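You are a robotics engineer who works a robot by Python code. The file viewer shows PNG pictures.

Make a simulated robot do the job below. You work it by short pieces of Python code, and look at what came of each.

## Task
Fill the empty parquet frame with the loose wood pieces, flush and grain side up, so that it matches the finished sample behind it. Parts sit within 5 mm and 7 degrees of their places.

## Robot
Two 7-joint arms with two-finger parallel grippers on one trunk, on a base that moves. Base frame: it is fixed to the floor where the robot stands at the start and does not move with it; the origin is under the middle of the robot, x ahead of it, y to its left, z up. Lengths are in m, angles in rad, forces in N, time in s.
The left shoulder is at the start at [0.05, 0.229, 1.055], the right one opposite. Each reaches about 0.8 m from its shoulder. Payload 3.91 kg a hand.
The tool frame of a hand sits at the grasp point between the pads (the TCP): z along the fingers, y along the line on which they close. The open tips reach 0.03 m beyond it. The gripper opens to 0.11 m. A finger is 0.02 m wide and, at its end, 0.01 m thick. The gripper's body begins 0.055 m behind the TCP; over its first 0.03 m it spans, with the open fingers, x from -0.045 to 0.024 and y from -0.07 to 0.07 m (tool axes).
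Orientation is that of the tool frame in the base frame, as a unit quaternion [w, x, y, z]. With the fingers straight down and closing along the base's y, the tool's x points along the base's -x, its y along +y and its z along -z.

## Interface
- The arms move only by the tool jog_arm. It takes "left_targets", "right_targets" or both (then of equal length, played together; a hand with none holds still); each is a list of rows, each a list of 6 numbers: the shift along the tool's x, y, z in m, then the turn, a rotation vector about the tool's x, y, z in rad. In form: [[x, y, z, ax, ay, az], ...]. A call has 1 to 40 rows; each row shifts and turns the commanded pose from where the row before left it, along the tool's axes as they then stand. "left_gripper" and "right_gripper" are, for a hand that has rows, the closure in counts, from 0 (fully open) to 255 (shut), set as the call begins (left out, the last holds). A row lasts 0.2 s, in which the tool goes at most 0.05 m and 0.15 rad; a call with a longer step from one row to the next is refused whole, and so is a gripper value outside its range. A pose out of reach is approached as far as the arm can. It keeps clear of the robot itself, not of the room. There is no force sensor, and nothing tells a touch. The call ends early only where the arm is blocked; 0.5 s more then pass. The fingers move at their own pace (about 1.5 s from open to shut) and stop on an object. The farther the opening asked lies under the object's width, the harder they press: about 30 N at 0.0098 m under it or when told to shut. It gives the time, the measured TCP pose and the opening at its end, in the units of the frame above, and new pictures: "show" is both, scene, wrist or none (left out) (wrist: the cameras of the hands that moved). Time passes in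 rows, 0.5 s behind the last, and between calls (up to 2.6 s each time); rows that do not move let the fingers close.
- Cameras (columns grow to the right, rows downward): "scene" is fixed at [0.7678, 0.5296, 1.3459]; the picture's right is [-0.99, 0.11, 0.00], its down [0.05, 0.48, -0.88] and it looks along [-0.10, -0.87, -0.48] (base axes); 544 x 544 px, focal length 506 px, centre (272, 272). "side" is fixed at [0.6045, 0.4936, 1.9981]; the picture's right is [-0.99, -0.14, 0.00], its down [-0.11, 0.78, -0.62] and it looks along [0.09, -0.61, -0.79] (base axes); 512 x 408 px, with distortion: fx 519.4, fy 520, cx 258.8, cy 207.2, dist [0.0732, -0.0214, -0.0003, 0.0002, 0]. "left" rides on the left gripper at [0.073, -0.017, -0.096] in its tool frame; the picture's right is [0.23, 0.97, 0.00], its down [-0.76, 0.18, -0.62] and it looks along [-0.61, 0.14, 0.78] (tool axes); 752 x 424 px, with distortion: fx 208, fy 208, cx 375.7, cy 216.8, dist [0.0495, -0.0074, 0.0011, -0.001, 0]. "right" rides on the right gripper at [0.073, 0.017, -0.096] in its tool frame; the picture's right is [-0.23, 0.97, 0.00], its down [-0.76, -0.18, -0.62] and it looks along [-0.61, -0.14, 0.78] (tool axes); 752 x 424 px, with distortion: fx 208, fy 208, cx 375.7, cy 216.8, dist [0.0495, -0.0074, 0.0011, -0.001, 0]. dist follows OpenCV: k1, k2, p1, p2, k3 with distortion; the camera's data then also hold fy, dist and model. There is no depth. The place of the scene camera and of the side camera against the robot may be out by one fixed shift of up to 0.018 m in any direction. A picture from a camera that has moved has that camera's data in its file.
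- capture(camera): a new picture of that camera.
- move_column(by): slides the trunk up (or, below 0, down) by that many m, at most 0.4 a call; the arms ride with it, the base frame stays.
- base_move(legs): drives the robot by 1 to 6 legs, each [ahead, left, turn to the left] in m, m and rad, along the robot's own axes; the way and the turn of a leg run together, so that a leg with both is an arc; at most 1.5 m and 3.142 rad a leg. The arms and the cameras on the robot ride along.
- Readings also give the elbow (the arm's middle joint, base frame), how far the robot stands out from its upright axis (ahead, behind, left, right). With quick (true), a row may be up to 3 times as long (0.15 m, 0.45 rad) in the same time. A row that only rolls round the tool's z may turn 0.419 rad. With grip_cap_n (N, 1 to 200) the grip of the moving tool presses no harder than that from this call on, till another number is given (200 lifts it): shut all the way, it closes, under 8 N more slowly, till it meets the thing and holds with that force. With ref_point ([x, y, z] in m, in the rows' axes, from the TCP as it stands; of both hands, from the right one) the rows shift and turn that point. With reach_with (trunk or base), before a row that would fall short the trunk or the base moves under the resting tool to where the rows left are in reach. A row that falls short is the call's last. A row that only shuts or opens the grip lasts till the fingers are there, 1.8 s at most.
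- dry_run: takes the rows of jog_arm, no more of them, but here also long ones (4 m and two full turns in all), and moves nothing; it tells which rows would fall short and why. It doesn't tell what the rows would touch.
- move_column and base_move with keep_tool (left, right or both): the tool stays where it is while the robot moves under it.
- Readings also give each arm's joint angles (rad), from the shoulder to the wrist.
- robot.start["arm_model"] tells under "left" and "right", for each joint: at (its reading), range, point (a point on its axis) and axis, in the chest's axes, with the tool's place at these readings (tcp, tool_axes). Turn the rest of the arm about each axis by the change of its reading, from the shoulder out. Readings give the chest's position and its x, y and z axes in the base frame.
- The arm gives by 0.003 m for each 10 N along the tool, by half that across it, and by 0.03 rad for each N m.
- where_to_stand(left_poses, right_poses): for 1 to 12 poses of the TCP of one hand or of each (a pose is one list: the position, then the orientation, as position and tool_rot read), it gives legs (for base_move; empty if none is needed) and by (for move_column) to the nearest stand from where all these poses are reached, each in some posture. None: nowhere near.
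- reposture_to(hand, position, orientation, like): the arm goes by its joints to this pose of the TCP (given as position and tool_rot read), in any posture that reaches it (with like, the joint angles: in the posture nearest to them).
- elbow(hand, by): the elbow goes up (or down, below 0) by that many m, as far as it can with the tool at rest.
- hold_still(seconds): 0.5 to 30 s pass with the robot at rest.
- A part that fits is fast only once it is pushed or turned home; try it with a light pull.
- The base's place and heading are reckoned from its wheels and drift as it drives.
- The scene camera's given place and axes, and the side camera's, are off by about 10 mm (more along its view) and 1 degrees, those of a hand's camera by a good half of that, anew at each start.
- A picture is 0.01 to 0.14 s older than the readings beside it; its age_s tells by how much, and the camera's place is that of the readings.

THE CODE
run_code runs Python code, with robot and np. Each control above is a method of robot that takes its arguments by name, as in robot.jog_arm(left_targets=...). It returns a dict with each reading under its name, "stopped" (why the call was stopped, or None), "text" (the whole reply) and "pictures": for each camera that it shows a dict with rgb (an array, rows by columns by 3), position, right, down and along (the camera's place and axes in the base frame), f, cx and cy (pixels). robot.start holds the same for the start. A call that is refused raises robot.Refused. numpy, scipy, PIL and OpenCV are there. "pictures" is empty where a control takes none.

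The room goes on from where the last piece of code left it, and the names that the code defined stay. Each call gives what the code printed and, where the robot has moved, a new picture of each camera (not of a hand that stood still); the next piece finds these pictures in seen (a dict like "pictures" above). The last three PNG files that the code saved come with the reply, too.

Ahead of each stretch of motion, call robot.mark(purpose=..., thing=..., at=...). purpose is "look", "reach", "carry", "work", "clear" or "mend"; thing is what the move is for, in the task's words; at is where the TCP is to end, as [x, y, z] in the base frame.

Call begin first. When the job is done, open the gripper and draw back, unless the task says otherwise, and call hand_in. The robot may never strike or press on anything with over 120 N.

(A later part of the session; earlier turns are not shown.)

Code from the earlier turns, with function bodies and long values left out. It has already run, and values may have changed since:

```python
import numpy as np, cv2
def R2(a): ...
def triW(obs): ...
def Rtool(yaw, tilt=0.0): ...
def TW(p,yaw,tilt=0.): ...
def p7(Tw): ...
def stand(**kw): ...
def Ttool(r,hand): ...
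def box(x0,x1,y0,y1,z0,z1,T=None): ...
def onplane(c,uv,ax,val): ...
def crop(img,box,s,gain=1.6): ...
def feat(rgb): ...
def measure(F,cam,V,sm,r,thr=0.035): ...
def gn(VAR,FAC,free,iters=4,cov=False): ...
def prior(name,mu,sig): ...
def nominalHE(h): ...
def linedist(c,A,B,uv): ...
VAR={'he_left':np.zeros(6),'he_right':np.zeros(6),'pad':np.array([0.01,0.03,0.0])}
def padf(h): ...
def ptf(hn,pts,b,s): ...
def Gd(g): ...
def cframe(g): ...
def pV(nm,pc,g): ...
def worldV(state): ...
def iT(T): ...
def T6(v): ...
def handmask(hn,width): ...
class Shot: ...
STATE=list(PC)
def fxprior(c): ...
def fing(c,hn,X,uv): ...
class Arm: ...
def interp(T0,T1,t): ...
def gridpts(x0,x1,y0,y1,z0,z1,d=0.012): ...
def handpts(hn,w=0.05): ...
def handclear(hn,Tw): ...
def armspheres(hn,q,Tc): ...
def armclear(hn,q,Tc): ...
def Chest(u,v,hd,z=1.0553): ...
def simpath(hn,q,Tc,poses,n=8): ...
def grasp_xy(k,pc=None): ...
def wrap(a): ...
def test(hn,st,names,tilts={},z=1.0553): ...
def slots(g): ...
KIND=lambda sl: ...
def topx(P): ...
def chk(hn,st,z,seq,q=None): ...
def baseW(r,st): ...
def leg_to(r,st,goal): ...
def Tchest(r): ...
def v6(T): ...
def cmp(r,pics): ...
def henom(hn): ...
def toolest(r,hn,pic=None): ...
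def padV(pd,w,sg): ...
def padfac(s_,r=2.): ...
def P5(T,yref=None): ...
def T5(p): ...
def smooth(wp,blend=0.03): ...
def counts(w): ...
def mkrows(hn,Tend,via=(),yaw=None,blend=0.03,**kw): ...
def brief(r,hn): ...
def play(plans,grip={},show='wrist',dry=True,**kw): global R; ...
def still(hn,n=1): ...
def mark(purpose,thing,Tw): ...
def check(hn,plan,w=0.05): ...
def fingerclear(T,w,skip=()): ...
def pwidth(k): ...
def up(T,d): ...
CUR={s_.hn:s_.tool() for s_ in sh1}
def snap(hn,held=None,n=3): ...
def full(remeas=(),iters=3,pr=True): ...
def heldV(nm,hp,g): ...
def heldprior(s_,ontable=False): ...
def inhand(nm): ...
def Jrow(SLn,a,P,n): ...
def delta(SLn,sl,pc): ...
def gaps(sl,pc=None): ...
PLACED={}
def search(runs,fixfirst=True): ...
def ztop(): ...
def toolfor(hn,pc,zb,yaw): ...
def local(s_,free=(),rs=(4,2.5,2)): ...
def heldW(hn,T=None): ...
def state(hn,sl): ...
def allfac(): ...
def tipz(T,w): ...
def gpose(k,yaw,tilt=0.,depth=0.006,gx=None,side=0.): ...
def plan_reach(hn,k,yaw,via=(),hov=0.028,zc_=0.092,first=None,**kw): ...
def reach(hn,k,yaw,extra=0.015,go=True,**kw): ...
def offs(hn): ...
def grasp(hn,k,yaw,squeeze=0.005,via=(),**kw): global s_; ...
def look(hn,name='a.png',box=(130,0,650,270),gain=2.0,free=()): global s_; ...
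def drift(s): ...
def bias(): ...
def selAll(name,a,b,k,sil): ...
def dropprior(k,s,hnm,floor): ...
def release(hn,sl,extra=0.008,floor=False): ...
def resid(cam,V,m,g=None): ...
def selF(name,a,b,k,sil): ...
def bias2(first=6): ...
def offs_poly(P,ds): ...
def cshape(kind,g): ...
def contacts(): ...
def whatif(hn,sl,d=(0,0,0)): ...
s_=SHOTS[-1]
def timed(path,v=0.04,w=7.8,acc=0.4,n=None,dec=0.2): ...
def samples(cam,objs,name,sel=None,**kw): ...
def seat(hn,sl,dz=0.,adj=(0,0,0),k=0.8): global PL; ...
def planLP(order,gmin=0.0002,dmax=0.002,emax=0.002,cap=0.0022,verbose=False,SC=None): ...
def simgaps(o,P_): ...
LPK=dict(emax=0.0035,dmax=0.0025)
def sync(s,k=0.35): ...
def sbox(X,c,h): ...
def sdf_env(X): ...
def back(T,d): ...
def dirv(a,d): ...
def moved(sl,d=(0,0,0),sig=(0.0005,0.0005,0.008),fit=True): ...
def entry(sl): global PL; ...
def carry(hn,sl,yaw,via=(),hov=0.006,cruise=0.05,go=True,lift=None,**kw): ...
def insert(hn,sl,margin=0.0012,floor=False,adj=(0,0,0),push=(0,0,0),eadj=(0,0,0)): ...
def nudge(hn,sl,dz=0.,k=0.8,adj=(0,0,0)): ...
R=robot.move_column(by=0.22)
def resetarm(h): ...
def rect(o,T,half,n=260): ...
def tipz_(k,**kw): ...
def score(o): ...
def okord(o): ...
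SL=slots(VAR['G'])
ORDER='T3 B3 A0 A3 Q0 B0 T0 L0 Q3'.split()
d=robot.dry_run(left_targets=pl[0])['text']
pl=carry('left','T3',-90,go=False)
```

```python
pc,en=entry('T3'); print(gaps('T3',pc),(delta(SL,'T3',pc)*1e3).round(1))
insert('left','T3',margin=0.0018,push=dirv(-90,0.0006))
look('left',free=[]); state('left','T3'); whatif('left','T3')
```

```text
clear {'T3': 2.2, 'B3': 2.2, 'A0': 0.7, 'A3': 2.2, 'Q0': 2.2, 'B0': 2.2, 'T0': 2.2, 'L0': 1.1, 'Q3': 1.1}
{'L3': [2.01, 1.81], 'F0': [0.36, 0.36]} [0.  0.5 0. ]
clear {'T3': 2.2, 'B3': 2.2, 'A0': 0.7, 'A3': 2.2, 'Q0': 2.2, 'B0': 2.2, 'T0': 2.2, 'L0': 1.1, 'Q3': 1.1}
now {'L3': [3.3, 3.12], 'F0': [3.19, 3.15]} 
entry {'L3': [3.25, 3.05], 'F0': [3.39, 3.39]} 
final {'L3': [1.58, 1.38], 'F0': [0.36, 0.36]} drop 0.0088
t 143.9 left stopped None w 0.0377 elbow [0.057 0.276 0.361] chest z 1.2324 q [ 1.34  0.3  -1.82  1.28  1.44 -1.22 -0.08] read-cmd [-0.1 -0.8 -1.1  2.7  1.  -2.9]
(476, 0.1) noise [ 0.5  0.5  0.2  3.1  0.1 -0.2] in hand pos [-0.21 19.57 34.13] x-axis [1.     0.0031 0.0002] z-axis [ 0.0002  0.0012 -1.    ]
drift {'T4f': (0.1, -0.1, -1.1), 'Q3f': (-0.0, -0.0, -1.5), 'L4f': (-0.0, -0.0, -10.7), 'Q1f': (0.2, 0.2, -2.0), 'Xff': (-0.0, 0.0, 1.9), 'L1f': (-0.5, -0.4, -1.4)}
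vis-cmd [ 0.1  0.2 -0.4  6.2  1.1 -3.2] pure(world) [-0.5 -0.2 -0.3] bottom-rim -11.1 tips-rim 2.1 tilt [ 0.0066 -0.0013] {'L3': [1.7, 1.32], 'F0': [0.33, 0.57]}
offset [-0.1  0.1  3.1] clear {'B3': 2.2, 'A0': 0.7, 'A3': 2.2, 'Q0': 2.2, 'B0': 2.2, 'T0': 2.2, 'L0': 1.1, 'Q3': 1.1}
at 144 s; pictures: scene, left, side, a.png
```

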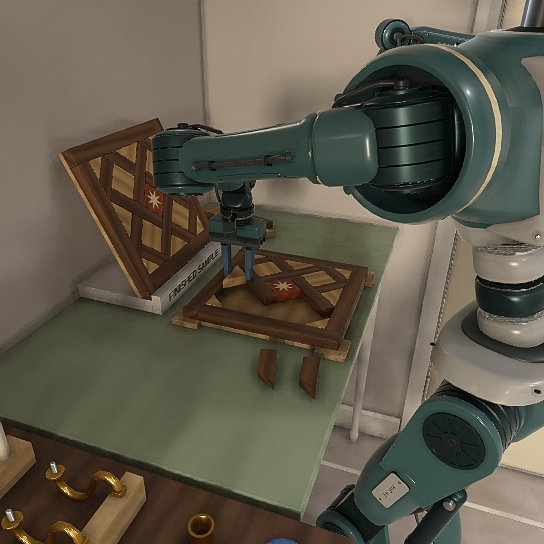

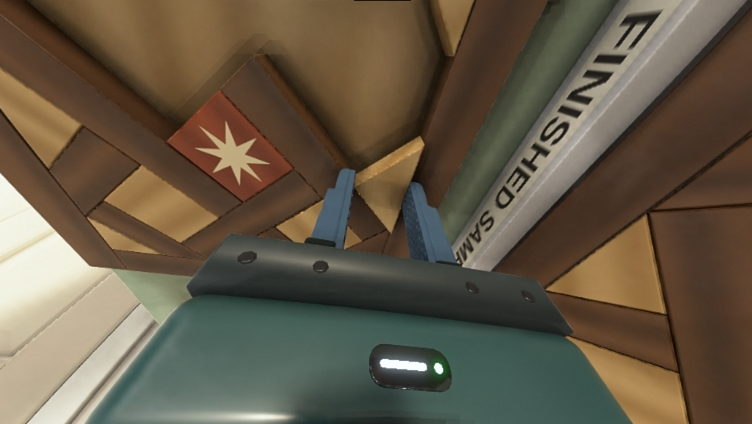

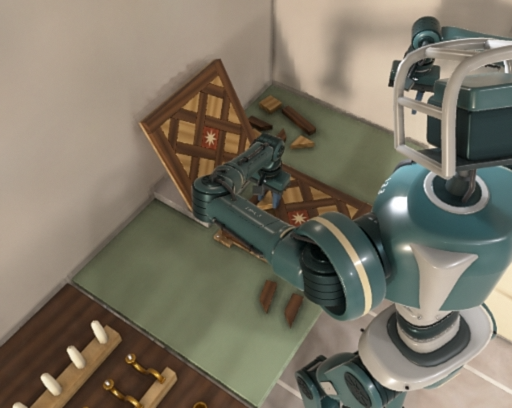

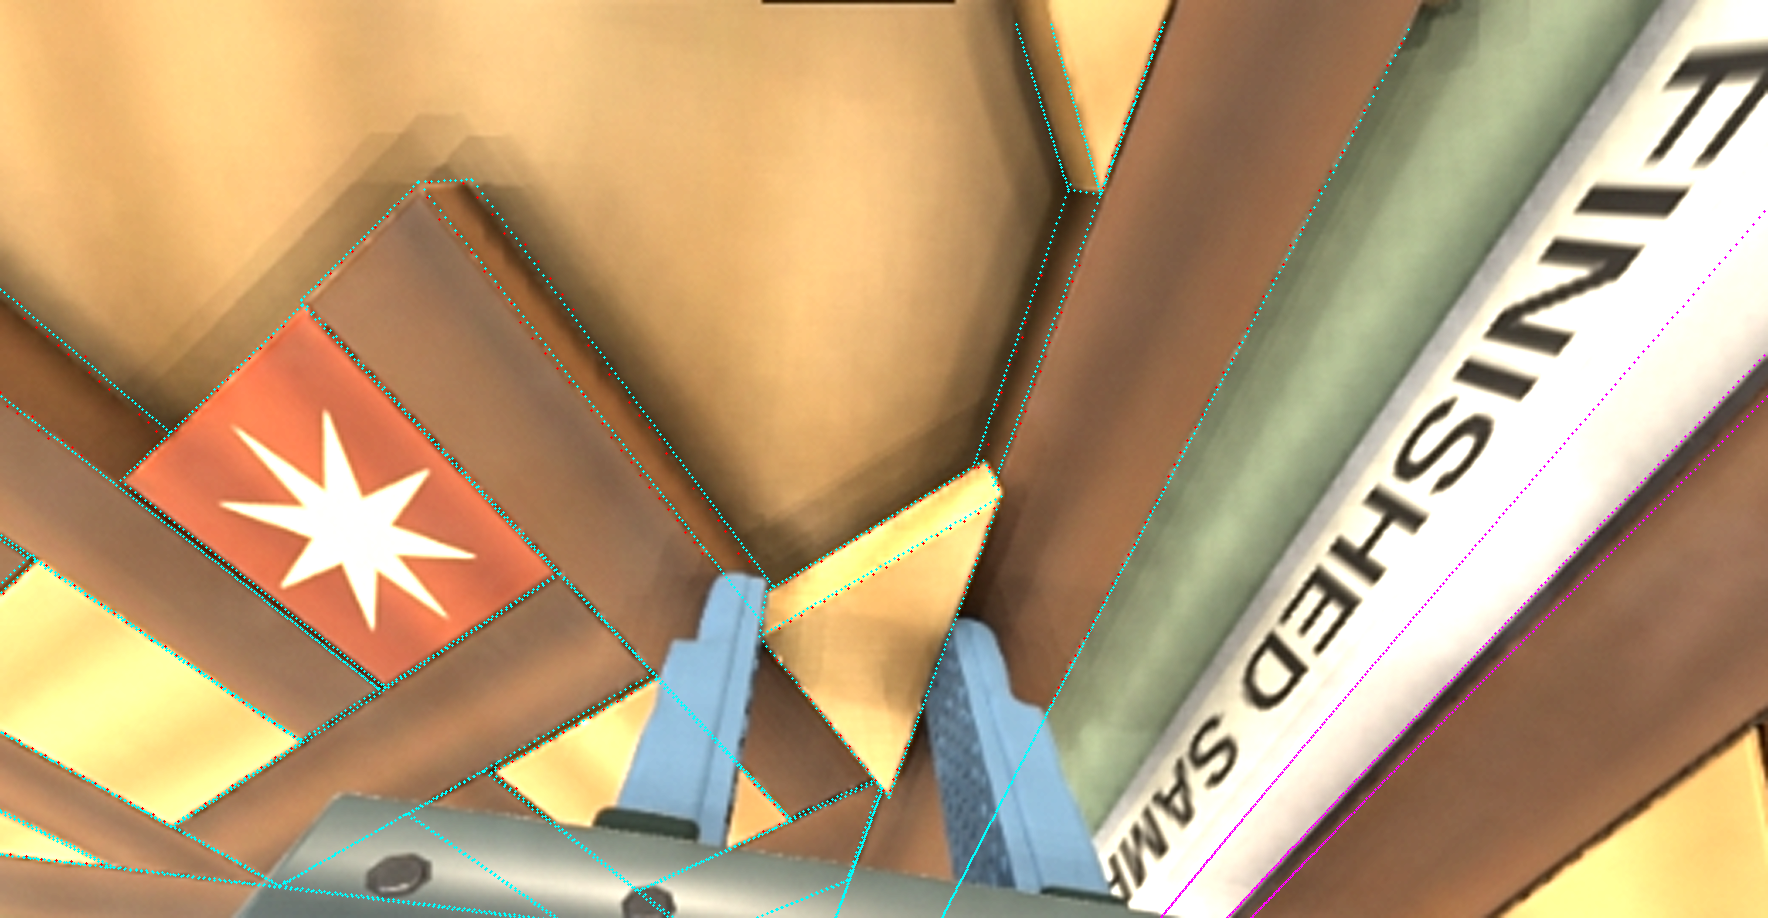

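```python
sync(s_); seat('left','T3',dz=0.0004,adj=dirv(-90,0.0025),k=0.95)
```

```text
arm error now [-0.01 -0.04  0.13] [1.1 5.7 2.9]
clear {'T3': 2.2, 'B3': 2.2, 'A0': 0.7, 'A3': 2.2, 'Q0': 2.2, 'B0': 2.2, 'T0': 2.2, 'L0': 1.1, 'Q3': 1.1}
seat [-1.9  0.1  0.4 -0.   0.   1.9] {'L3': [0.24, 0.04], 'F0': [0.36, 0.36]}
t 144.4 left stopped None w 0.0377 elbow [0.061 0.277 0.359] chest z 1.2324 q [ 1.34  0.29 -1.81  1.28  1.44 -1.22 -0.08] read-cmd [ 0.8  0.  -0.4  2.1  1.  -4.7]
(475, 0.09) noise [ 0.3  0.4  0.1  2.9 -0.  -0.2] in hand pos [-0.22 19.55 34.11] x-axis [1.     0.0032 0.    ] z-axis [ 0.      0.0014 -1.    ]
drift {'T4f': (0.0, -0.0, 0.2), 'Q3f': (0.0, -0.0, -1.2), 'L4f': (0.1, 0.1, -8.2), 'Q1f': (0.1, 0.1, -2.0), 'Xff': (-0.0, 0.0, 0.6), 'L1f': (-0.3, -0.3, -3.4)}
vis-cmd [ 1.   0.5 -0.4  4.9  1.2 -5.2] pure(world) [-0.2  0.8 -0. ] bottom-rim -11.1 tips-rim 2.1 tilt [ 0.0061 -0.0015] {'L3': [1.4, 1.21], 'F0': [-0.11, 0.16]}
offset [ 0.3 -0.8  3.4] clear {'B3': 2.2, 'A0': 0.7, 'A3': 2.2, 'Q0': 2.2, 'B0': 2.2, 'T0': 2.2, 'L0': 1.0, 'Q3': 1.4}
at 144 s; pictures: scene, side, a.png
```

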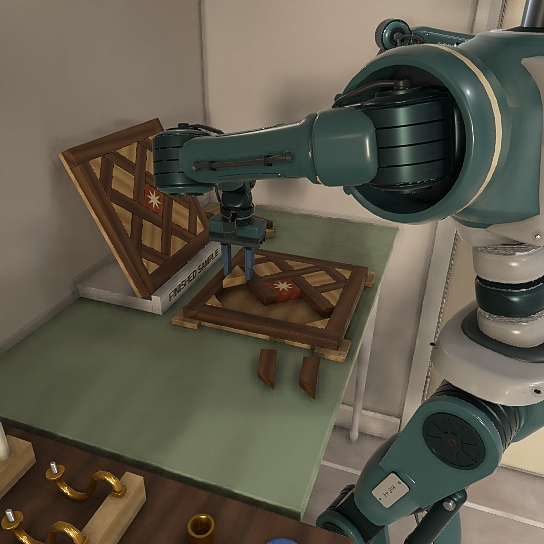

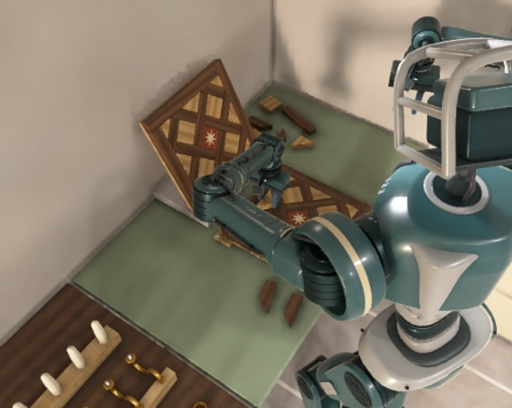

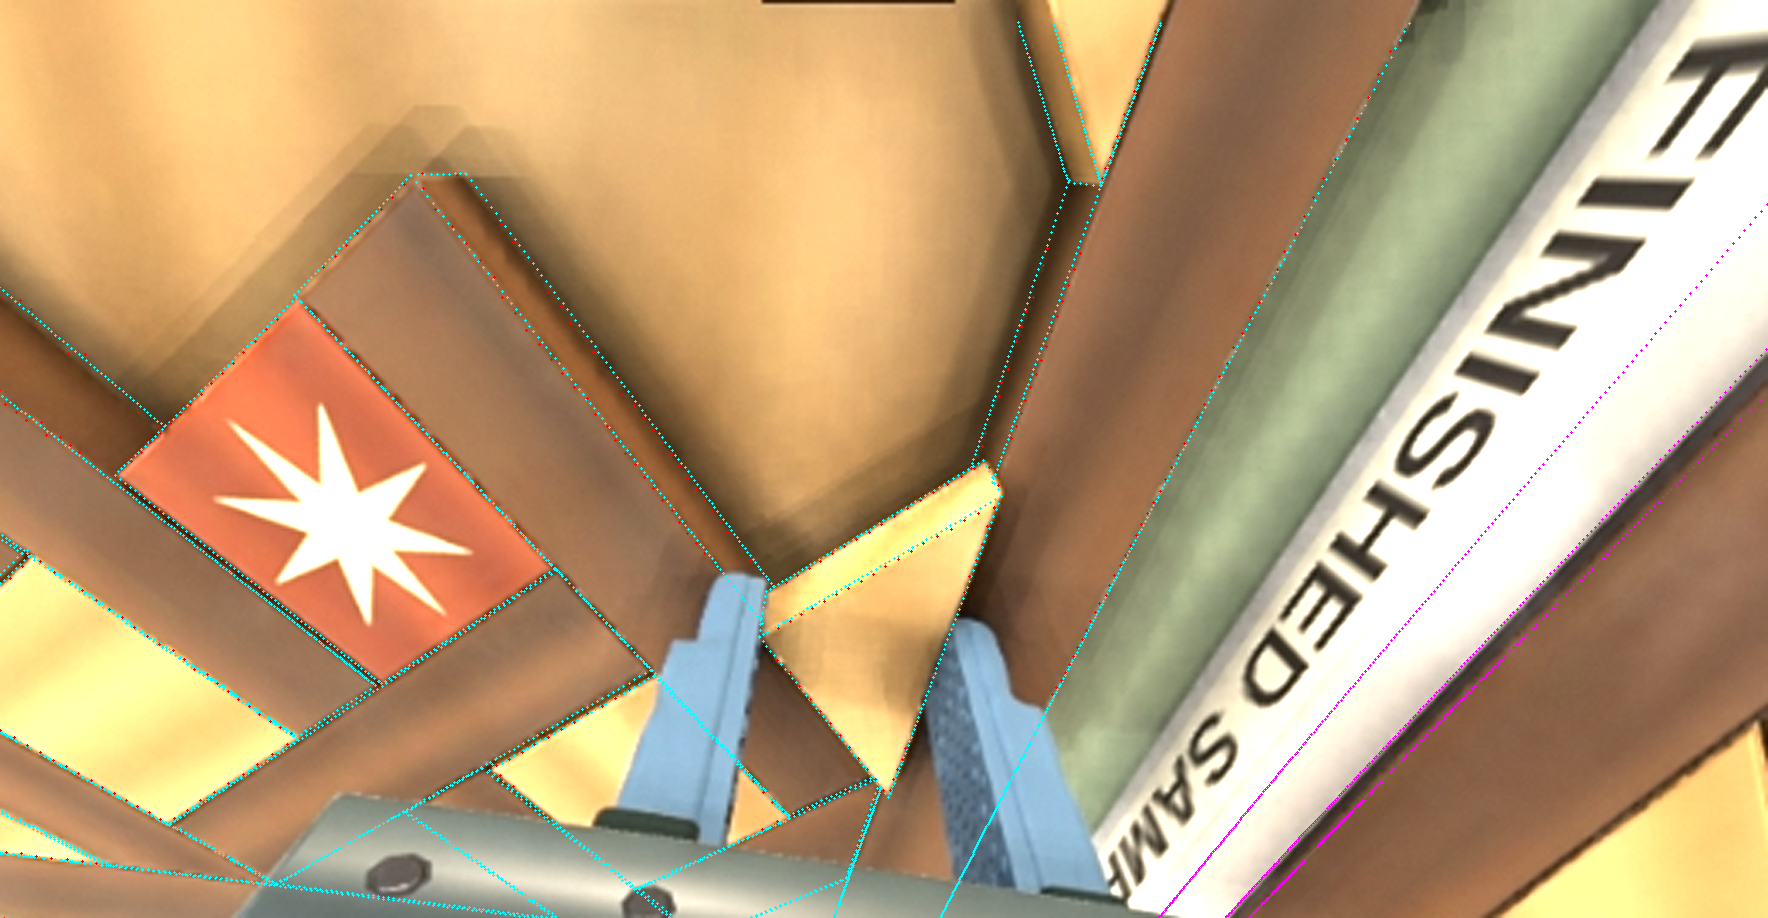

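```python
sync(s_); release('left','T3',0.008)
kw=dict(tilt=-12,zc_=0.088,depth=0.0075)
pl=reach('left','S4',-81,go=False,**kw); print(robot.dry_run(left_targets=pl[0])['text'])
```

```text
arm error now [0.23 0.86 0.4 ] [1.2 4.3 4.7]
t 145.0 left stopped None w 0.0468 elbow [0.061 0.277 0.359] chest z 1.2324 q [ 1.34  0.29 -1.81  1.28  1.44 -1.22 -0.09] read-cmd [ 0.4 -0.3 -0.3  1.5  1.   4.3]
(470, 0.12) noise [ 0.1  0.2  0.5  2.6 -0.3  0.3] 
drift {'T4f': (0.0, -0.1, -0.9), 'Q3f': (0.0, -0.1, -0.3), 'L4f': (0.1, 0.1, -10.8), 'Q1f': (0.1, 0.0, -1.3), 'Xff': (-0.0, 0.0, 0.3), 'L1f': (-0.5, -0.4, -4.8), 'T2f': (-0.0, 0.1, 0.8)}
moved [-3.1  1.7  3. ] {'L3': [0.51, 0.15], 'F0': [2.84, 3.35]}
arm error now [0.09 0.65 0.37] [ 1.1  3.2 -4.2]
check left 11 rows; err 0.000 q [ 1.3   0.73 -2.1   2.39  1.04 -1.41  0.84] elbow [0.055 0.413 0.357] arm [0.249 0.439 0.156 0.19  0.173] hand [0.245 0.447 0.09  0.067]
fingers {'S4': 0.0075}
every row is in reach
at 145 s; pictures: scene, left, side, b.png
```

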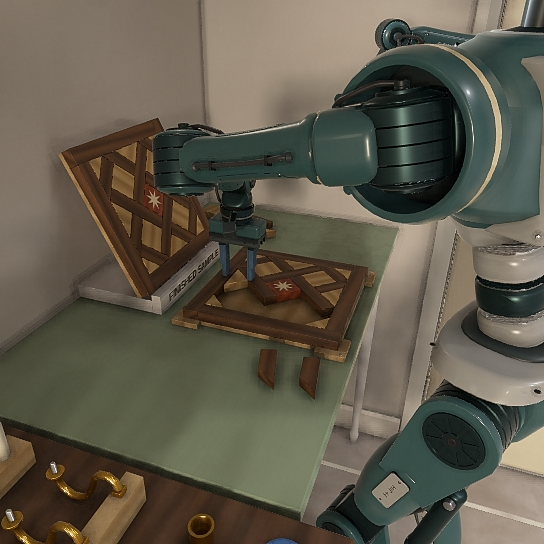

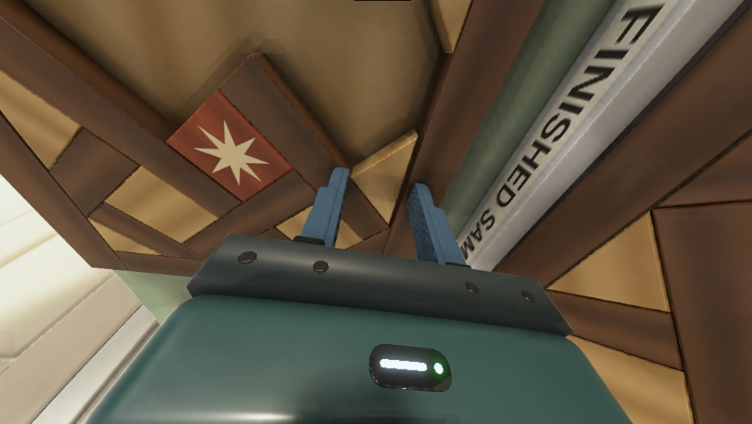

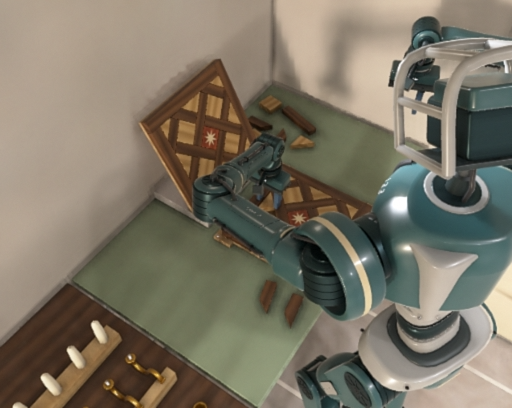

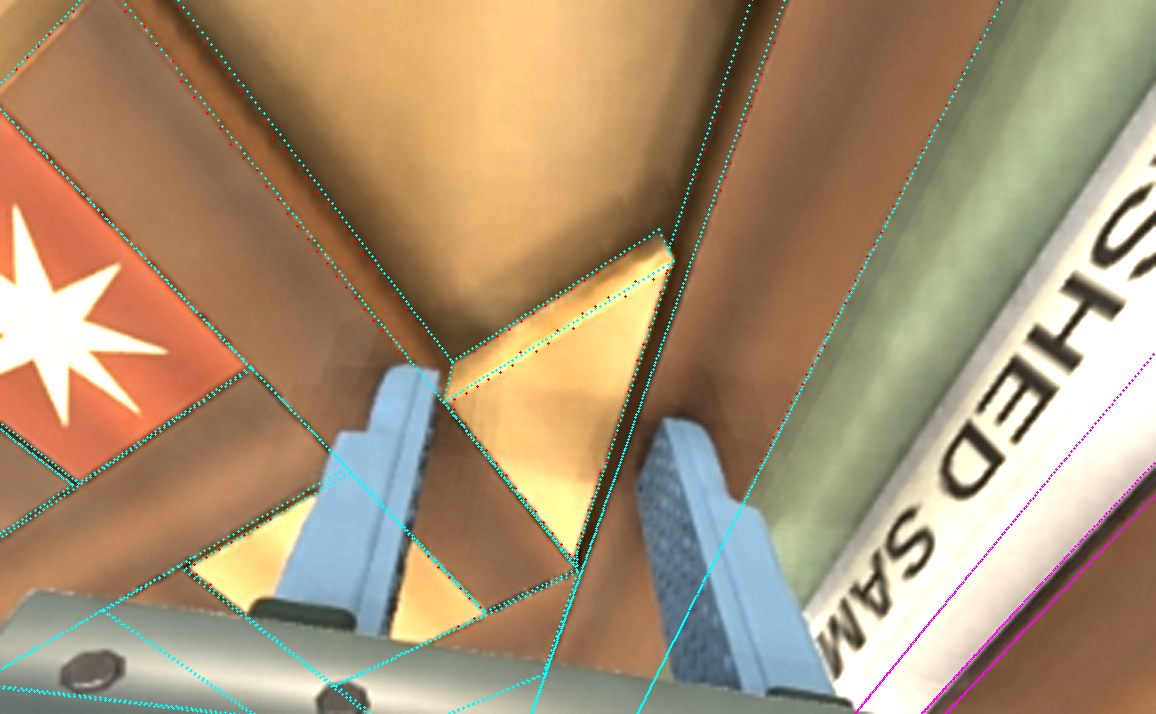

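```python
print((delta(SL,'T3',VAR[PLACED['T3']])*1e3).round(1))
real=VAR[PLACED['T3']].copy()
for d in (2.5,3,3.5,4):
    VAR[PLACED['T3']]=real+dirv(-45,d*1e-3); print(d,gaps('T3')); PL=planLP(ORDER,**LPK); pcB=PL['B3'][0]; print('   B3',(delta(SL,'B3',pcB)*1e3).round(1),gaps('B3',pcB))
VAR[PLACED['T3']]=real
for a in (4,5,6,7,8):
    for b in (0,0.5,1,1.5): print(a,b,gaps('B3',SL['B3']+dirv(135,a*1e-3)+dirv(45,b*1e-3)))
```

```text
[-2.7  0.9  6.4]
2.5 {'L3': [0.51, 0.15], 'F0': [1.07, 1.58]}
clear {'B3': 2.2, 'A0': 0.7, 'A3': 2.2, 'Q0': 2.2, 'B0': 2.2, 'T0': 2.2, 'L0': 1.0, 'Q3': 1.4}
   B3 [ 0.5 -0.1  0. ] {'L3': [1.95, 1.95], 'T3': [0.56, 0.2], 'F0': [0.2, 0.2]}
3 {'L3': [0.51, 0.15], 'F0': [0.72, 1.23]}
clear {'B3': 2.2, 'A0': 0.7, 'A3': 2.2, 'Q0': 2.2, 'B0': 2.2, 'T0': 2.2, 'L0': 1.0, 'Q3': 1.4}
   B3 [ 0.5 -0.5  0. ] {'L3': [1.69, 1.69], 'T3': [0.8, 0.44], 'F0': [0.2, 0.2]}
3.5 {'L3': [0.51, 0.15], 'F0': [0.36, 0.87]}
clear {'B3': 2.2, 'A0': 0.7, 'A3': 2.2, 'Q0': 2.2, 'B0': 2.2, 'T0': 2.2, 'L0': 1.0, 'Q3': 1.4}
   B3 [ 0.5 -0.5  0. ] {'L3': [1.69, 1.69], 'T3': [1.3, 0.94], 'F0': [0.2, 0.2]}
4 {'L3': [0.51, 0.15], 'F0': [0.01, 0.52]}
clear {'B3': 2.2, 'A0': 0.7, 'A3': 2.2, 'Q0': 2.2, 'B0': 2.2, 'T0': 2.2, 'L0': 1.0, 'Q3': 1.4}
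   B3 [ 0.5 -0.5  0. ] {'L3': [1.69, 1.69], 'T3': [1.8, 1.44], 'F0': [0.2, 0.2]}
4 0 {'L3': [1.64, 1.64], 'T3': [2.49, 2.13], 'F0': [3.55, 3.55]}
4 0.5 {'L3': [2.14, 2.14], 'T3': [2.49, 2.13], 'F0': [3.2, 3.2]}
4 1 {'L3': [2.64, 2.64], 'T3': [2.49, 2.13], 'F0': [2.85, 2.85]}
4 1.5 {'L3': [3.14, 3.14], 'T3': [2.49, 2.13], 'F0': [2.49, 2.49]}
5 0 {'L3': [1.64, 1.64], 'T3': [3.49, 3.13], 'F0': [4.26, 4.26]}
5 0.5 {'L3': [2.14, 2.14], 'T3': [3.49, 3.13], 'F0': [3.91, 3.91]}
5 1 {'L3': [2.64, 2.64], 'T3': [3.49, 3.13], 'F0': [3.55, 3.55]}
5 1.5 {'L3': [3.14, 3.14], 'T3': [3.49, 3.13], 'F0': [3.2, 3.2]}
6 0 {'L3': [1.64, 1.64], 'T3': [4.49, 4.13], 'F0': [4.97, 4.97]}
6 0.5 {'L3': [2.14, 2.14], 'T3': [4.49, 4.13], 'F0': [4.61, 4.61]}
6 1 {'L3': [2.64, 2.64], 'T3': [4.49, 4.13], 'F0': [4.26, 4.26]}
6 1.5 {'L3': [3.14, 3.14], 'T3': [4.49, 4.13], 'F0': [3.91, 3.91]}
7 0 {'L3': [1.64, 1.64], 'T3': [5.49, 5.13], 'F0': [5.67, 5.67]}
7 0.5 {'L3': [2.14, 2.14], 'T3': [5.49, 5.13], 'F0': [5.32, 5.32]}
7 1 {'L3': [2.64, 2.64], 'T3': [5.49, 5.13], 'F0': [4.97, 4.97]}
7 1.5 {'L3': [3.14, 3.14], 'T3': [5.49, 5.13], 'F0': [4.61, 4.61]}
8 0 {'L3': [1.64, 1.64], 'T3': [6.49, 6.13], 'F0': [6.38, 6.38]}
8 0.5 {'L3': [2.14, 2.14], 'T3': [6.49, 6.13], 'F0': [6.03, 6.03]}
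8 1 {'L3': [2.64, 2.64], 'T3': [6.49, 6.13], 'F0': [5.67, 5.67]}
8 1.5 {'L3': [3.14, 3.14], 'T3': [6.49, 6.13], 'F0': [5.32, 5.32]}
at 145 s; pictures: none, as the robot has not moved
```

```python
def polyW(t,pc): return cshape(t,VAR['G'])@R2(pc[2]).T+pc[:2]
def ccw(P): return P if np.cross(np.r_[P[1]-P[0],0],np.r_[P[2]-P[1],0])[2]>0 else P[::-1]
def sep(P,Q):
    best=-9
    for A,B in((P,Q),(Q,P)):
        E=np.roll(A,-1,0)-A; N=np.c_[E[:,1],-E[:,0]]/np.linalg.norm(E,axis=1)[:,None]
        best=max(best,((B@N.T).min(0)-(A*N).sum(1)).max())
    return best
def obst():
    W=worldV(STATE); inv={v:k for k,v in PLACED.items()}
    return {inv.get(k,k):ccw(V[:len(V)//2,:2]) for k,V in W.items() if k in inv or (k[0] in 'FC' and len(k)==2)}
def pgaps(sl,pc,O=None,lim=6):
    O=O or obst(); P=ccw(polyW({'A':'S','B':'S'}.get(sl[0],sl[0]),pc)); g={k:sep(P,Q)*1e3 for k,Q in O.items() if k!=sl}
    return {k:round(float(v),2) for k,v in g.items() if v<lim}
print(list(obst().keys()))
for a in (3,4,5,6):
    for b in (-0.5,0,0.5,1): print(a,b,pgaps('B3',SL['B3']+dirv(135,a*1e-3)+dirv(45,b*1e-3)))
print(pgaps('A0',SL['A0']))
```

```text
['F0', 'C0', 'F1', 'C1', 'F2', 'C2', 'F3', 'C3', 'A1', 'B1', 'T1', 'Q1', 'L1', 'L2', 'T2', 'B2', 'A2', 'Q2', 'X', 'L3', 'T3']
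3 -0.5 {'F0': 3.2, 'C0': 2.01, 'L3': 1.14, 'T3': 1.14}
3 0 {'F0': 2.85, 'C0': 1.51, 'L3': 1.64, 'T3': 1.14}
3 0.5 {'F0': 2.49, 'C0': 1.01, 'L3': 2.14, 'T3': 1.14}
3 1 {'F0': 2.14, 'C0': 0.51, 'L3': 2.64, 'T3': 1.14}
4 -0.5 {'F0': 3.91, 'C0': 2.01, 'L3': 1.14, 'T3': 2.14}
4 0 {'F0': 3.55, 'C0': 1.51, 'L3': 1.64, 'T3': 2.14}
4 0.5 {'F0': 3.2, 'C0': 1.01, 'L3': 2.14, 'T3': 2.14}
4 1 {'F0': 2.85, 'C0': 0.51, 'L3': 2.64, 'T3': 2.14}
5 -0.5 {'F0': 4.61, 'C0': 2.01, 'L3': 1.14, 'T3': 3.14}
5 0 {'F0': 4.26, 'C0': 1.51, 'L3': 1.64, 'T3': 3.14}
5 0.5 {'F0': 3.91, 'C0': 1.01, 'L3': 2.14, 'T3': 3.14}
5 1 {'F0': 3.55, 'C0': 0.51, 'L3': 2.64, 'T3': 3.14}
6 -0.5 {'F0': 5.32, 'C0': 2.01, 'L3': 1.14, 'T3': 4.14}
6 0 {'F0': 4.97, 'C0': 1.51, 'L3': 1.64, 'T3': 4.14}
6 0.5 {'F0': 4.61, 'C0': 1.01, 'L3': 2.14, 'T3': 4.14}
6 1 {'F0': 4.26, 'C0': 0.51, 'L3': 2.64, 'T3': 4.14}
{'F1': 0.62, 'C1': 0.49, 'F2': 0.72, 'T1': 2.36, 'L1': 0.88}
at 145 s; pictures: none, as the robot has not moved
```

```python
FINAL={}
def entry(sl):
    global PL
    if sl in FINAL: pc=FINAL[sl]
    else: PL=planLP(ORDER,**LPK); pc=PL[sl][0]
    O=obst(); near=pgaps(sl,pc,O,12); O={k:O[k] for k in near}; t={'A':'S','B':'S'}.get(sl[0],sl[0]); P0=ccw(polyW(t,pc))
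    def cost(e):
        g=np.array([sep(P0+e*1e-3,Q) for Q in O.values()])*1e3
        return np.log(np.exp(-g/0.35).sum()+np.exp(-2.8/0.35))+0.004*(e@e)
    e=np.array(min((cost(np.array([a,b])),(a,b)) for a in np.arange(-6,6.1,0.5) for b in np.arange(-6,6.1,0.5))[1])
    for st_ in (0.25,0.1,0.04):
        e=np.array(min((cost(e+np.array([a,b])*st_),tuple(e+np.array([a,b])*st_)) for a in range(-2,3) for b in range(-2,3))[1])
    print('entry offset',e.round(1),pgaps(sl,pc+np.r_[e*1e-3,0]))
    return pc,e*1e-3
def state(hn,sl):
    T=s_.tool(); pc,zb,tl=heldW(hn,T); print('vis-cmd',(v6(iT(CUR[hn])@T)*1e3).round(1),'bottom-rim %.1f'%((zb-ztop())*1e3),'tips-rim %.1f'%((tipz(T,R[hn+'_width'])-ztop())*1e3),'tilt',tl,gaps(sl,pc),'\n   outline',pgaps(sl,pc))
FINAL['B3']=SL['B3']+dirv(-45,0.0009)+dirv(45,-0.0005); print(pgaps('B3',FINAL['B3'])); entry('B3')
reach('left','S4',-81,**kw); look('left',free=['S4','S3'])
```

```text
{'F0': 0.44, 'C0': 2.01, 'L3': 1.14, 'T3': -2.76}
entry offset [-3.6  4.2] {'F0': 4.05, 'C0': 1.59, 'L3': 1.56, 'T3': 2.77}
check left 11 rows; err 0.000 q [ 1.3   0.73 -2.1   2.39  1.04 -1.41  0.84] elbow [0.055 0.413 0.357] arm [0.249 0.439 0.156 0.19  0.173] hand [0.245 0.447 0.09  0.067]
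fingers {'S4': 0.0075}
t 147.6 left stopped None w 0.0439 elbow [0.056 0.413 0.355] chest z 1.2356 q [ 1.28  0.72 -2.1   2.39  1.02 -1.42  0.85] read-cmd [ 2.3 -1.6  0.6 -6.6  0.2  2.8]
(127, 0.16) noise [-0.2 -0.7 -0.8 -0.5 -0.  -1.4]
at 148 s; pictures: scene, left, side, a.png
```

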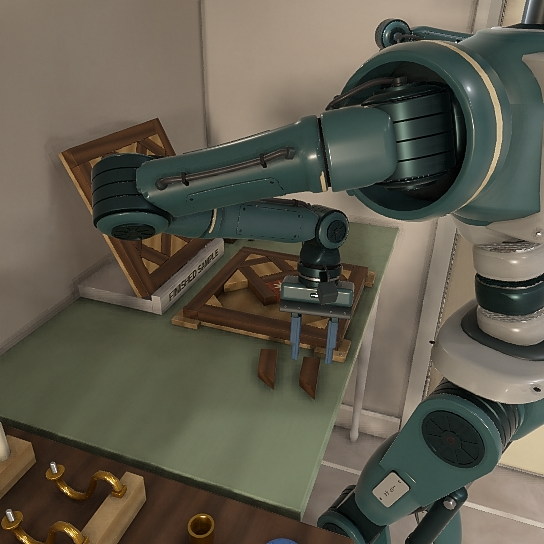

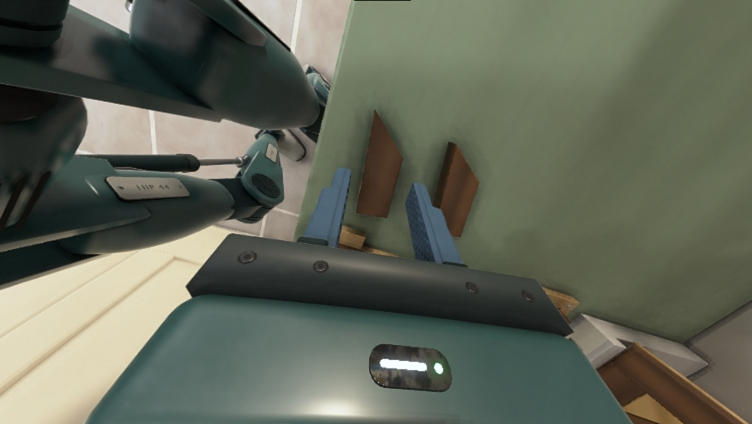

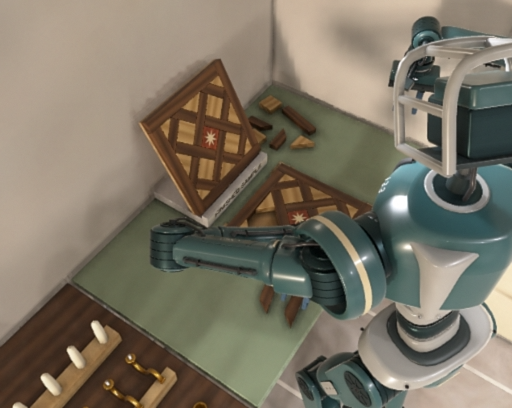

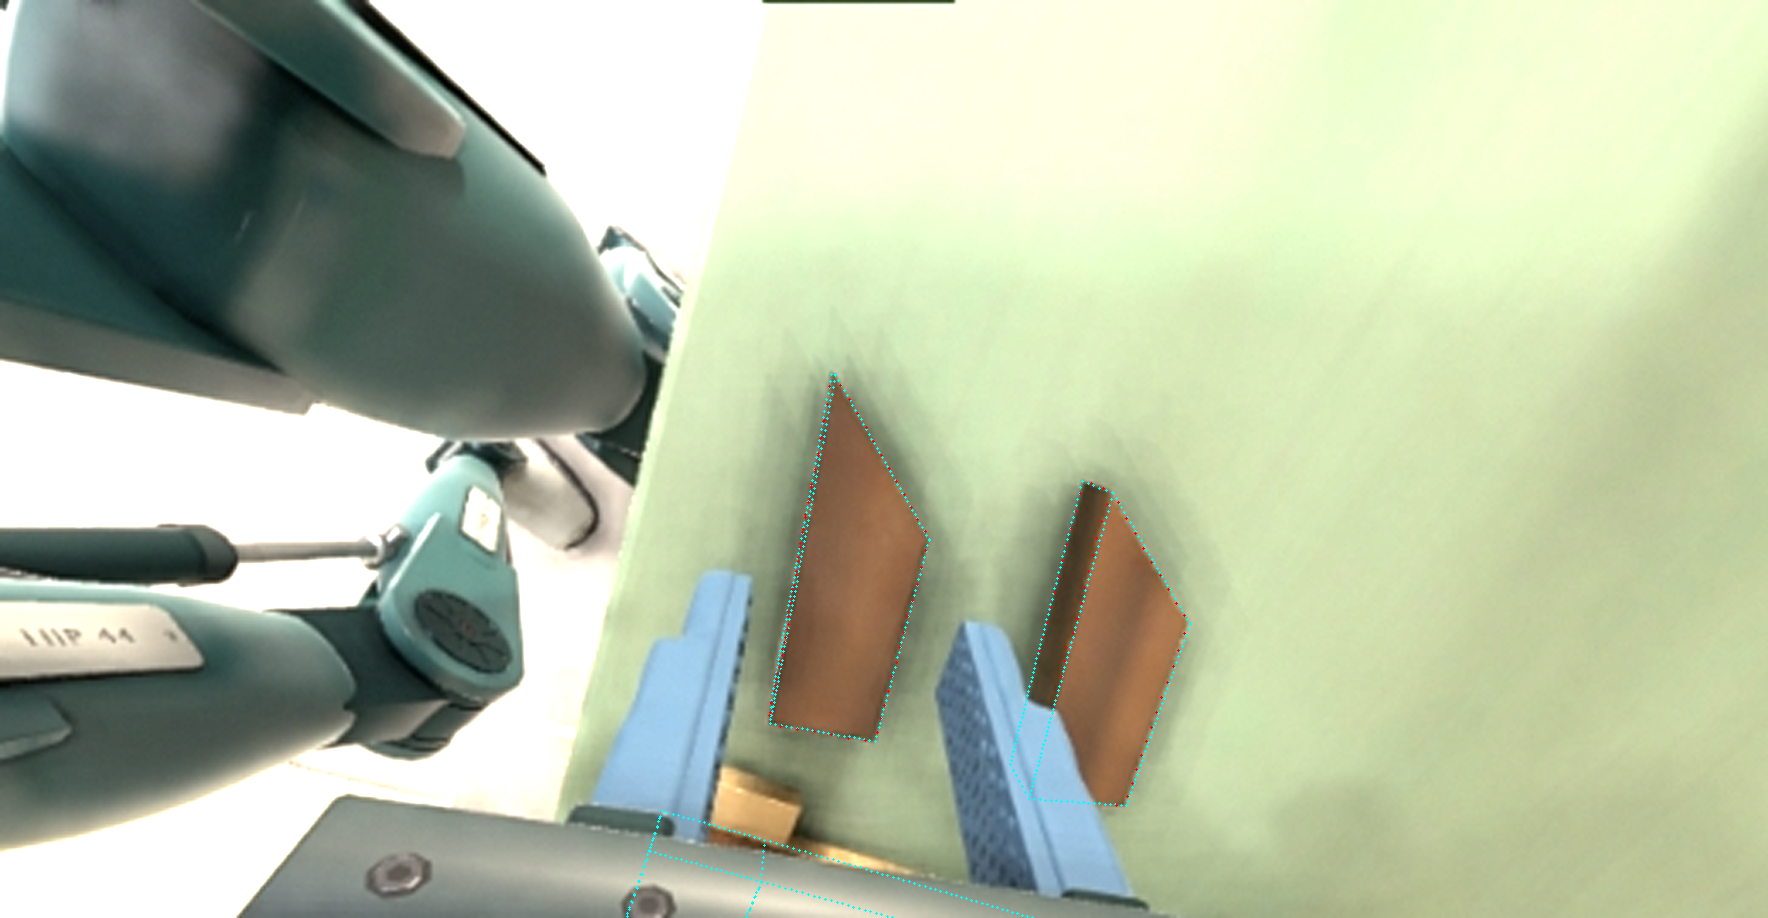

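```python
grasp('left','S4',-81,tilt=-12,depth=0.0075)
pl=carry('left','B3',-135,hov=0.0045,go=False); print(robot.dry_run(left_targets=pl[0])['text'])
```

```text
arm error now [-2.06  0.88  0.67] [ 0.3 -6.4 -2.1]
fingers {'S4': 0.0074}
t 148.5 left stopped None w 0.0439 elbow [0.051 0.411 0.339] chest z 1.2356 q [ 1.22  0.7  -2.13  2.31  0.96 -1.38  0.83] read-cmd [-0.3  0.3  0.3 -6.4  0.8  2.4]
t 149.2 left stopped None w 0.0285 elbow [0.051 0.411 0.339] chest z 1.2356 q [ 1.22  0.7  -2.13  2.31  0.96 -1.38  0.82] read-cmd [-0.4  0.3  0.3 -6.4  0.8  3.1]
(125, 0.08) in hand pos [-5.98  0.11 33.08] x-axis [0.978  0.0006 0.2084] z-axis [ 0.2084  0.0025 -0.978 ] width 0.0291
arm error now [ 0.03 -0.26  0.01] [ 0.9 -4.5 -3.5]
entry offset [-3.6  4.2] {'F0': 4.05, 'C0': 1.59, 'L3': 1.56, 'T3': 2.77}
entry {'L3': [1.57, 1.56], 'T3': [3.12, 2.76], 'F0': [4.05, 4.05]}
check left 12 rows; err 0.000 q [ 1.45  0.3  -1.97  1.47  1.35 -1.3  -0.64] elbow [0.064 0.277 0.392] arm [0.264 0.445 0.192 0.205 0.16 ] hand [0.262 0.454 0.111 0.087]
piece passes {}
every row is in reach
at 149 s; pictures: scene, left, side, b.png
```

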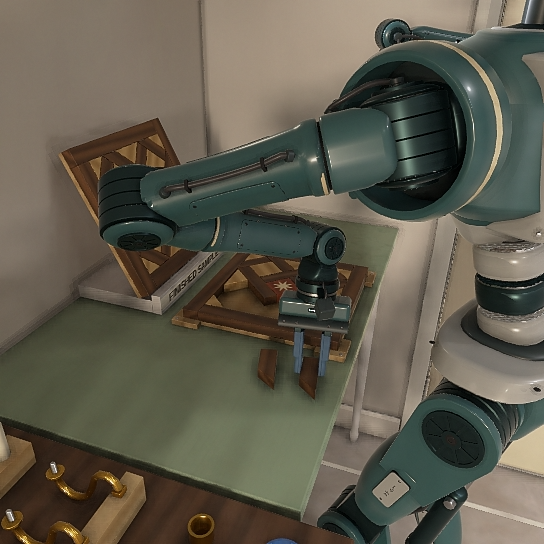

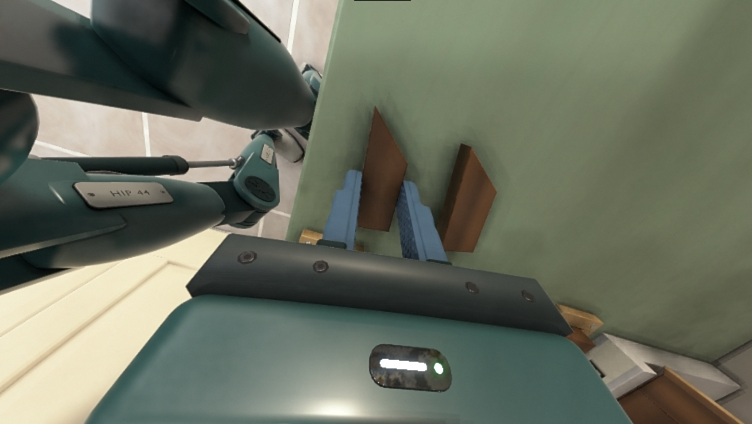

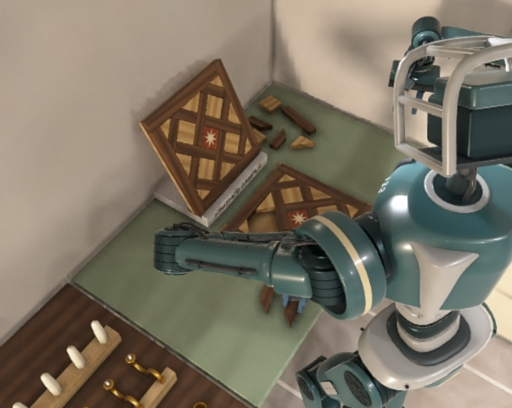

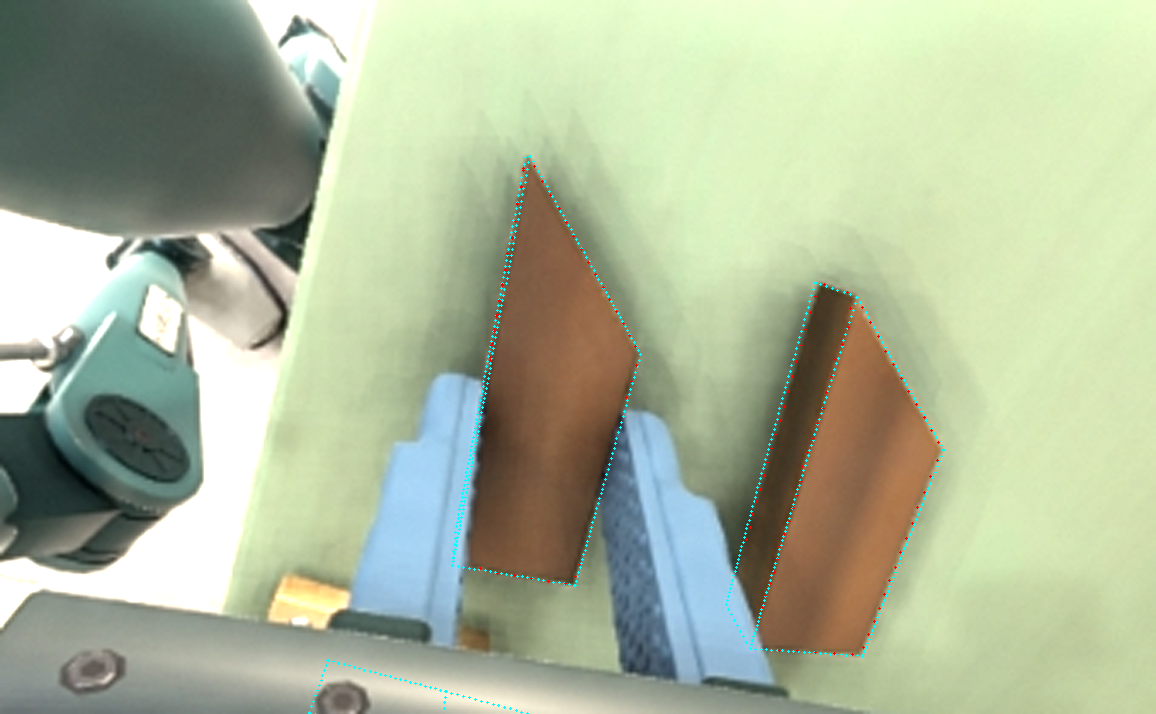

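```python
carry('left','B3',-135,hov=0.0045); look('left',free=list(PLACED.values()),gain=1.6); sync(s_); state('left','B3')
```

```text
entry offset [-3.6  4.2] {'F0': 4.05, 'C0': 1.59, 'L3': 1.56, 'T3': 2.77}
entry {'L3': [1.57, 1.56], 'T3': [3.12, 2.76], 'F0': [4.05, 4.05]}
check left 12 rows; err 0.000 q [ 1.45  0.3  -1.97  1.47  1.35 -1.3  -0.64] elbow [0.064 0.277 0.392] arm [0.264 0.445 0.192 0.205 0.16 ] hand [0.262 0.454 0.111 0.087]
piece passes {}
t 152.0 left stopped None w 0.0285 elbow [0.064 0.279 0.392] chest z 1.2317 q [ 1.46  0.3  -1.96  1.48  1.35 -1.3  -0.64] read-cmd [ 0.5  0.4  0.1 -6.1  1.4 -2.5]
(458, 0.17) noise [ 0.2  0.7 -0.4  1.1 -0.6  0.8] in hand pos [-5.94  0.16 33.05] x-axis [0.978  0.0006 0.2085] z-axis [ 0.2085  0.0025 -0.978 ]
drift {'L1f': (-0.1, 0.2, 1.4)}
arm error now [ 0.71 -0.7   0.19] [-2.9 -3.2  0.4]
vis-cmd [ 0.   0.5 -0.1 -4.1  0.2 -1.3] bottom-rim 4.9 tips-rim 16.0 tilt [-0.0037  0.0032] {'L3': [1.77, 1.77], 'T3': [1.91, 1.63], 'F0': [3.15, 3.17]} 
   outline {'F0': 3.15, 'C0': 1.48, 'L3': 1.77, 'T3': 1.63}
at 152 s; pictures: scene, left, side, a.png
```

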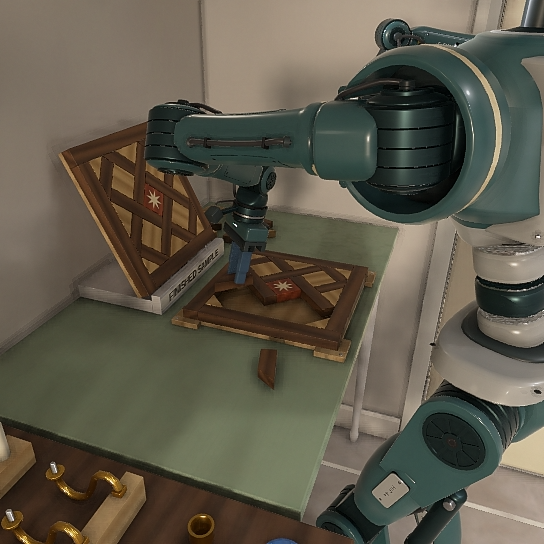

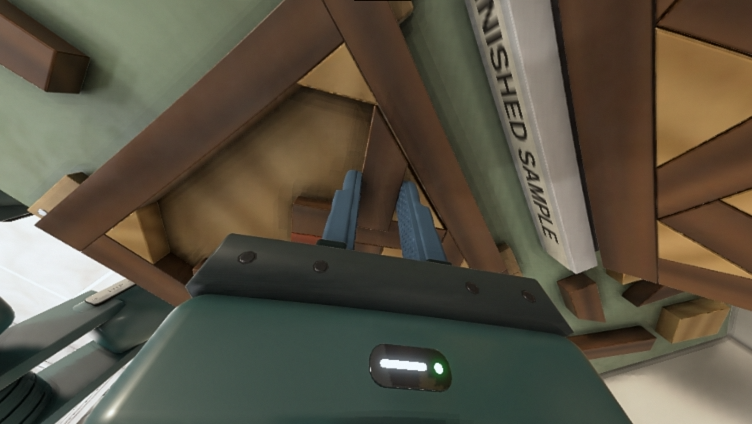

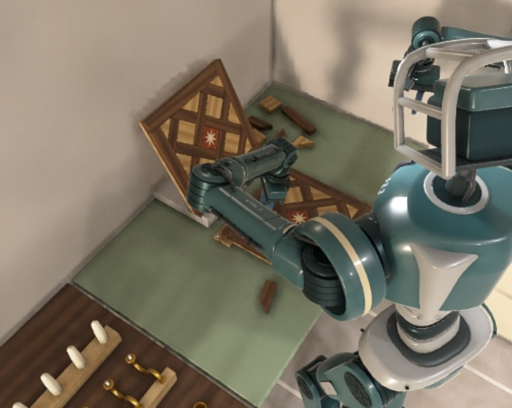

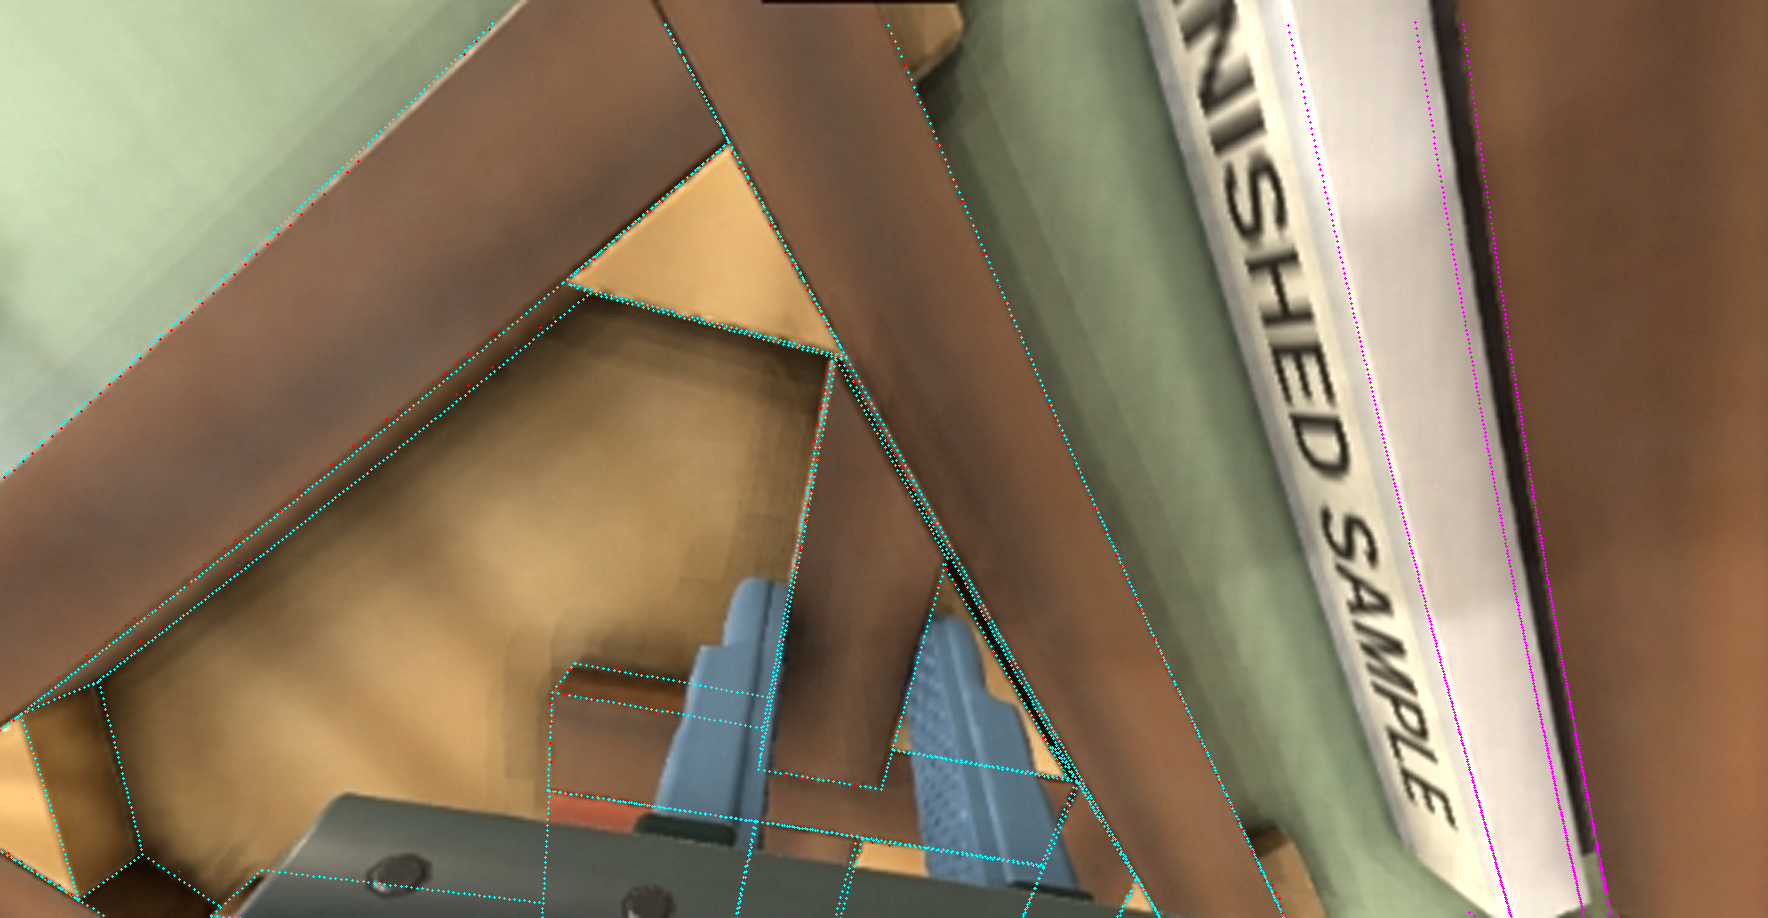

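```python
insert('left','B3',margin=0.0018,adj=dirv(135,0.0030),push=dirv(-45,0.0031))
look('left',free=[]); state('left','B3')
```

```text
entry offset [-3.6  4.2] {'F0': 4.09, 'C0': 1.62, 'L3': 1.62, 'T3': 2.81}
now {'L3': [1.77, 1.76], 'T3': [2.58, 2.28], 'F0': [3.62, 3.63]} 
entry {'L3': [1.64, 1.62], 'T3': [3.12, 2.81], 'F0': [4.09, 4.09]} 
final {'L3': [1.24, 1.22], 'T3': [-2.53, -2.85], 'F0': [0.37, 0.37]} drop 0.0108
t 153.5 left stopped None w 0.0285 elbow [0.065 0.273 0.379] chest z 1.2317 q [ 1.42  0.28 -1.97  1.43  1.33 -1.28 -0.65] read-cmd [ 0.5  0.2  1.5 -5.   1.9 -4.1]
(398, 0.14) noise [-0.2  0.1 -0.4  0.6  1.3  0.7] in hand pos [-5.89  0.09 33.  ] x-axis [0.978  0.0002 0.2088] z-axis [ 0.2088  0.0029 -0.9779]
drift {'L1f': (-0.0, -0.2, -0.4)}
vis-cmd [-0.2 -0.   0.7 -4.2  2.8 -3.4] bottom-rim -10.1 tips-rim 0.9 tilt [-0.0049  0.0014] {'L3': [1.3, 1.37], 'T3': [-2.7, -2.85], 'F0': [0.26, 0.38]} 
   outline {'F0': 0.26, 'C0': 1.95, 'L3': 1.3, 'T3': -2.85}
at 154 s; pictures: scene, left, side, a.png
```

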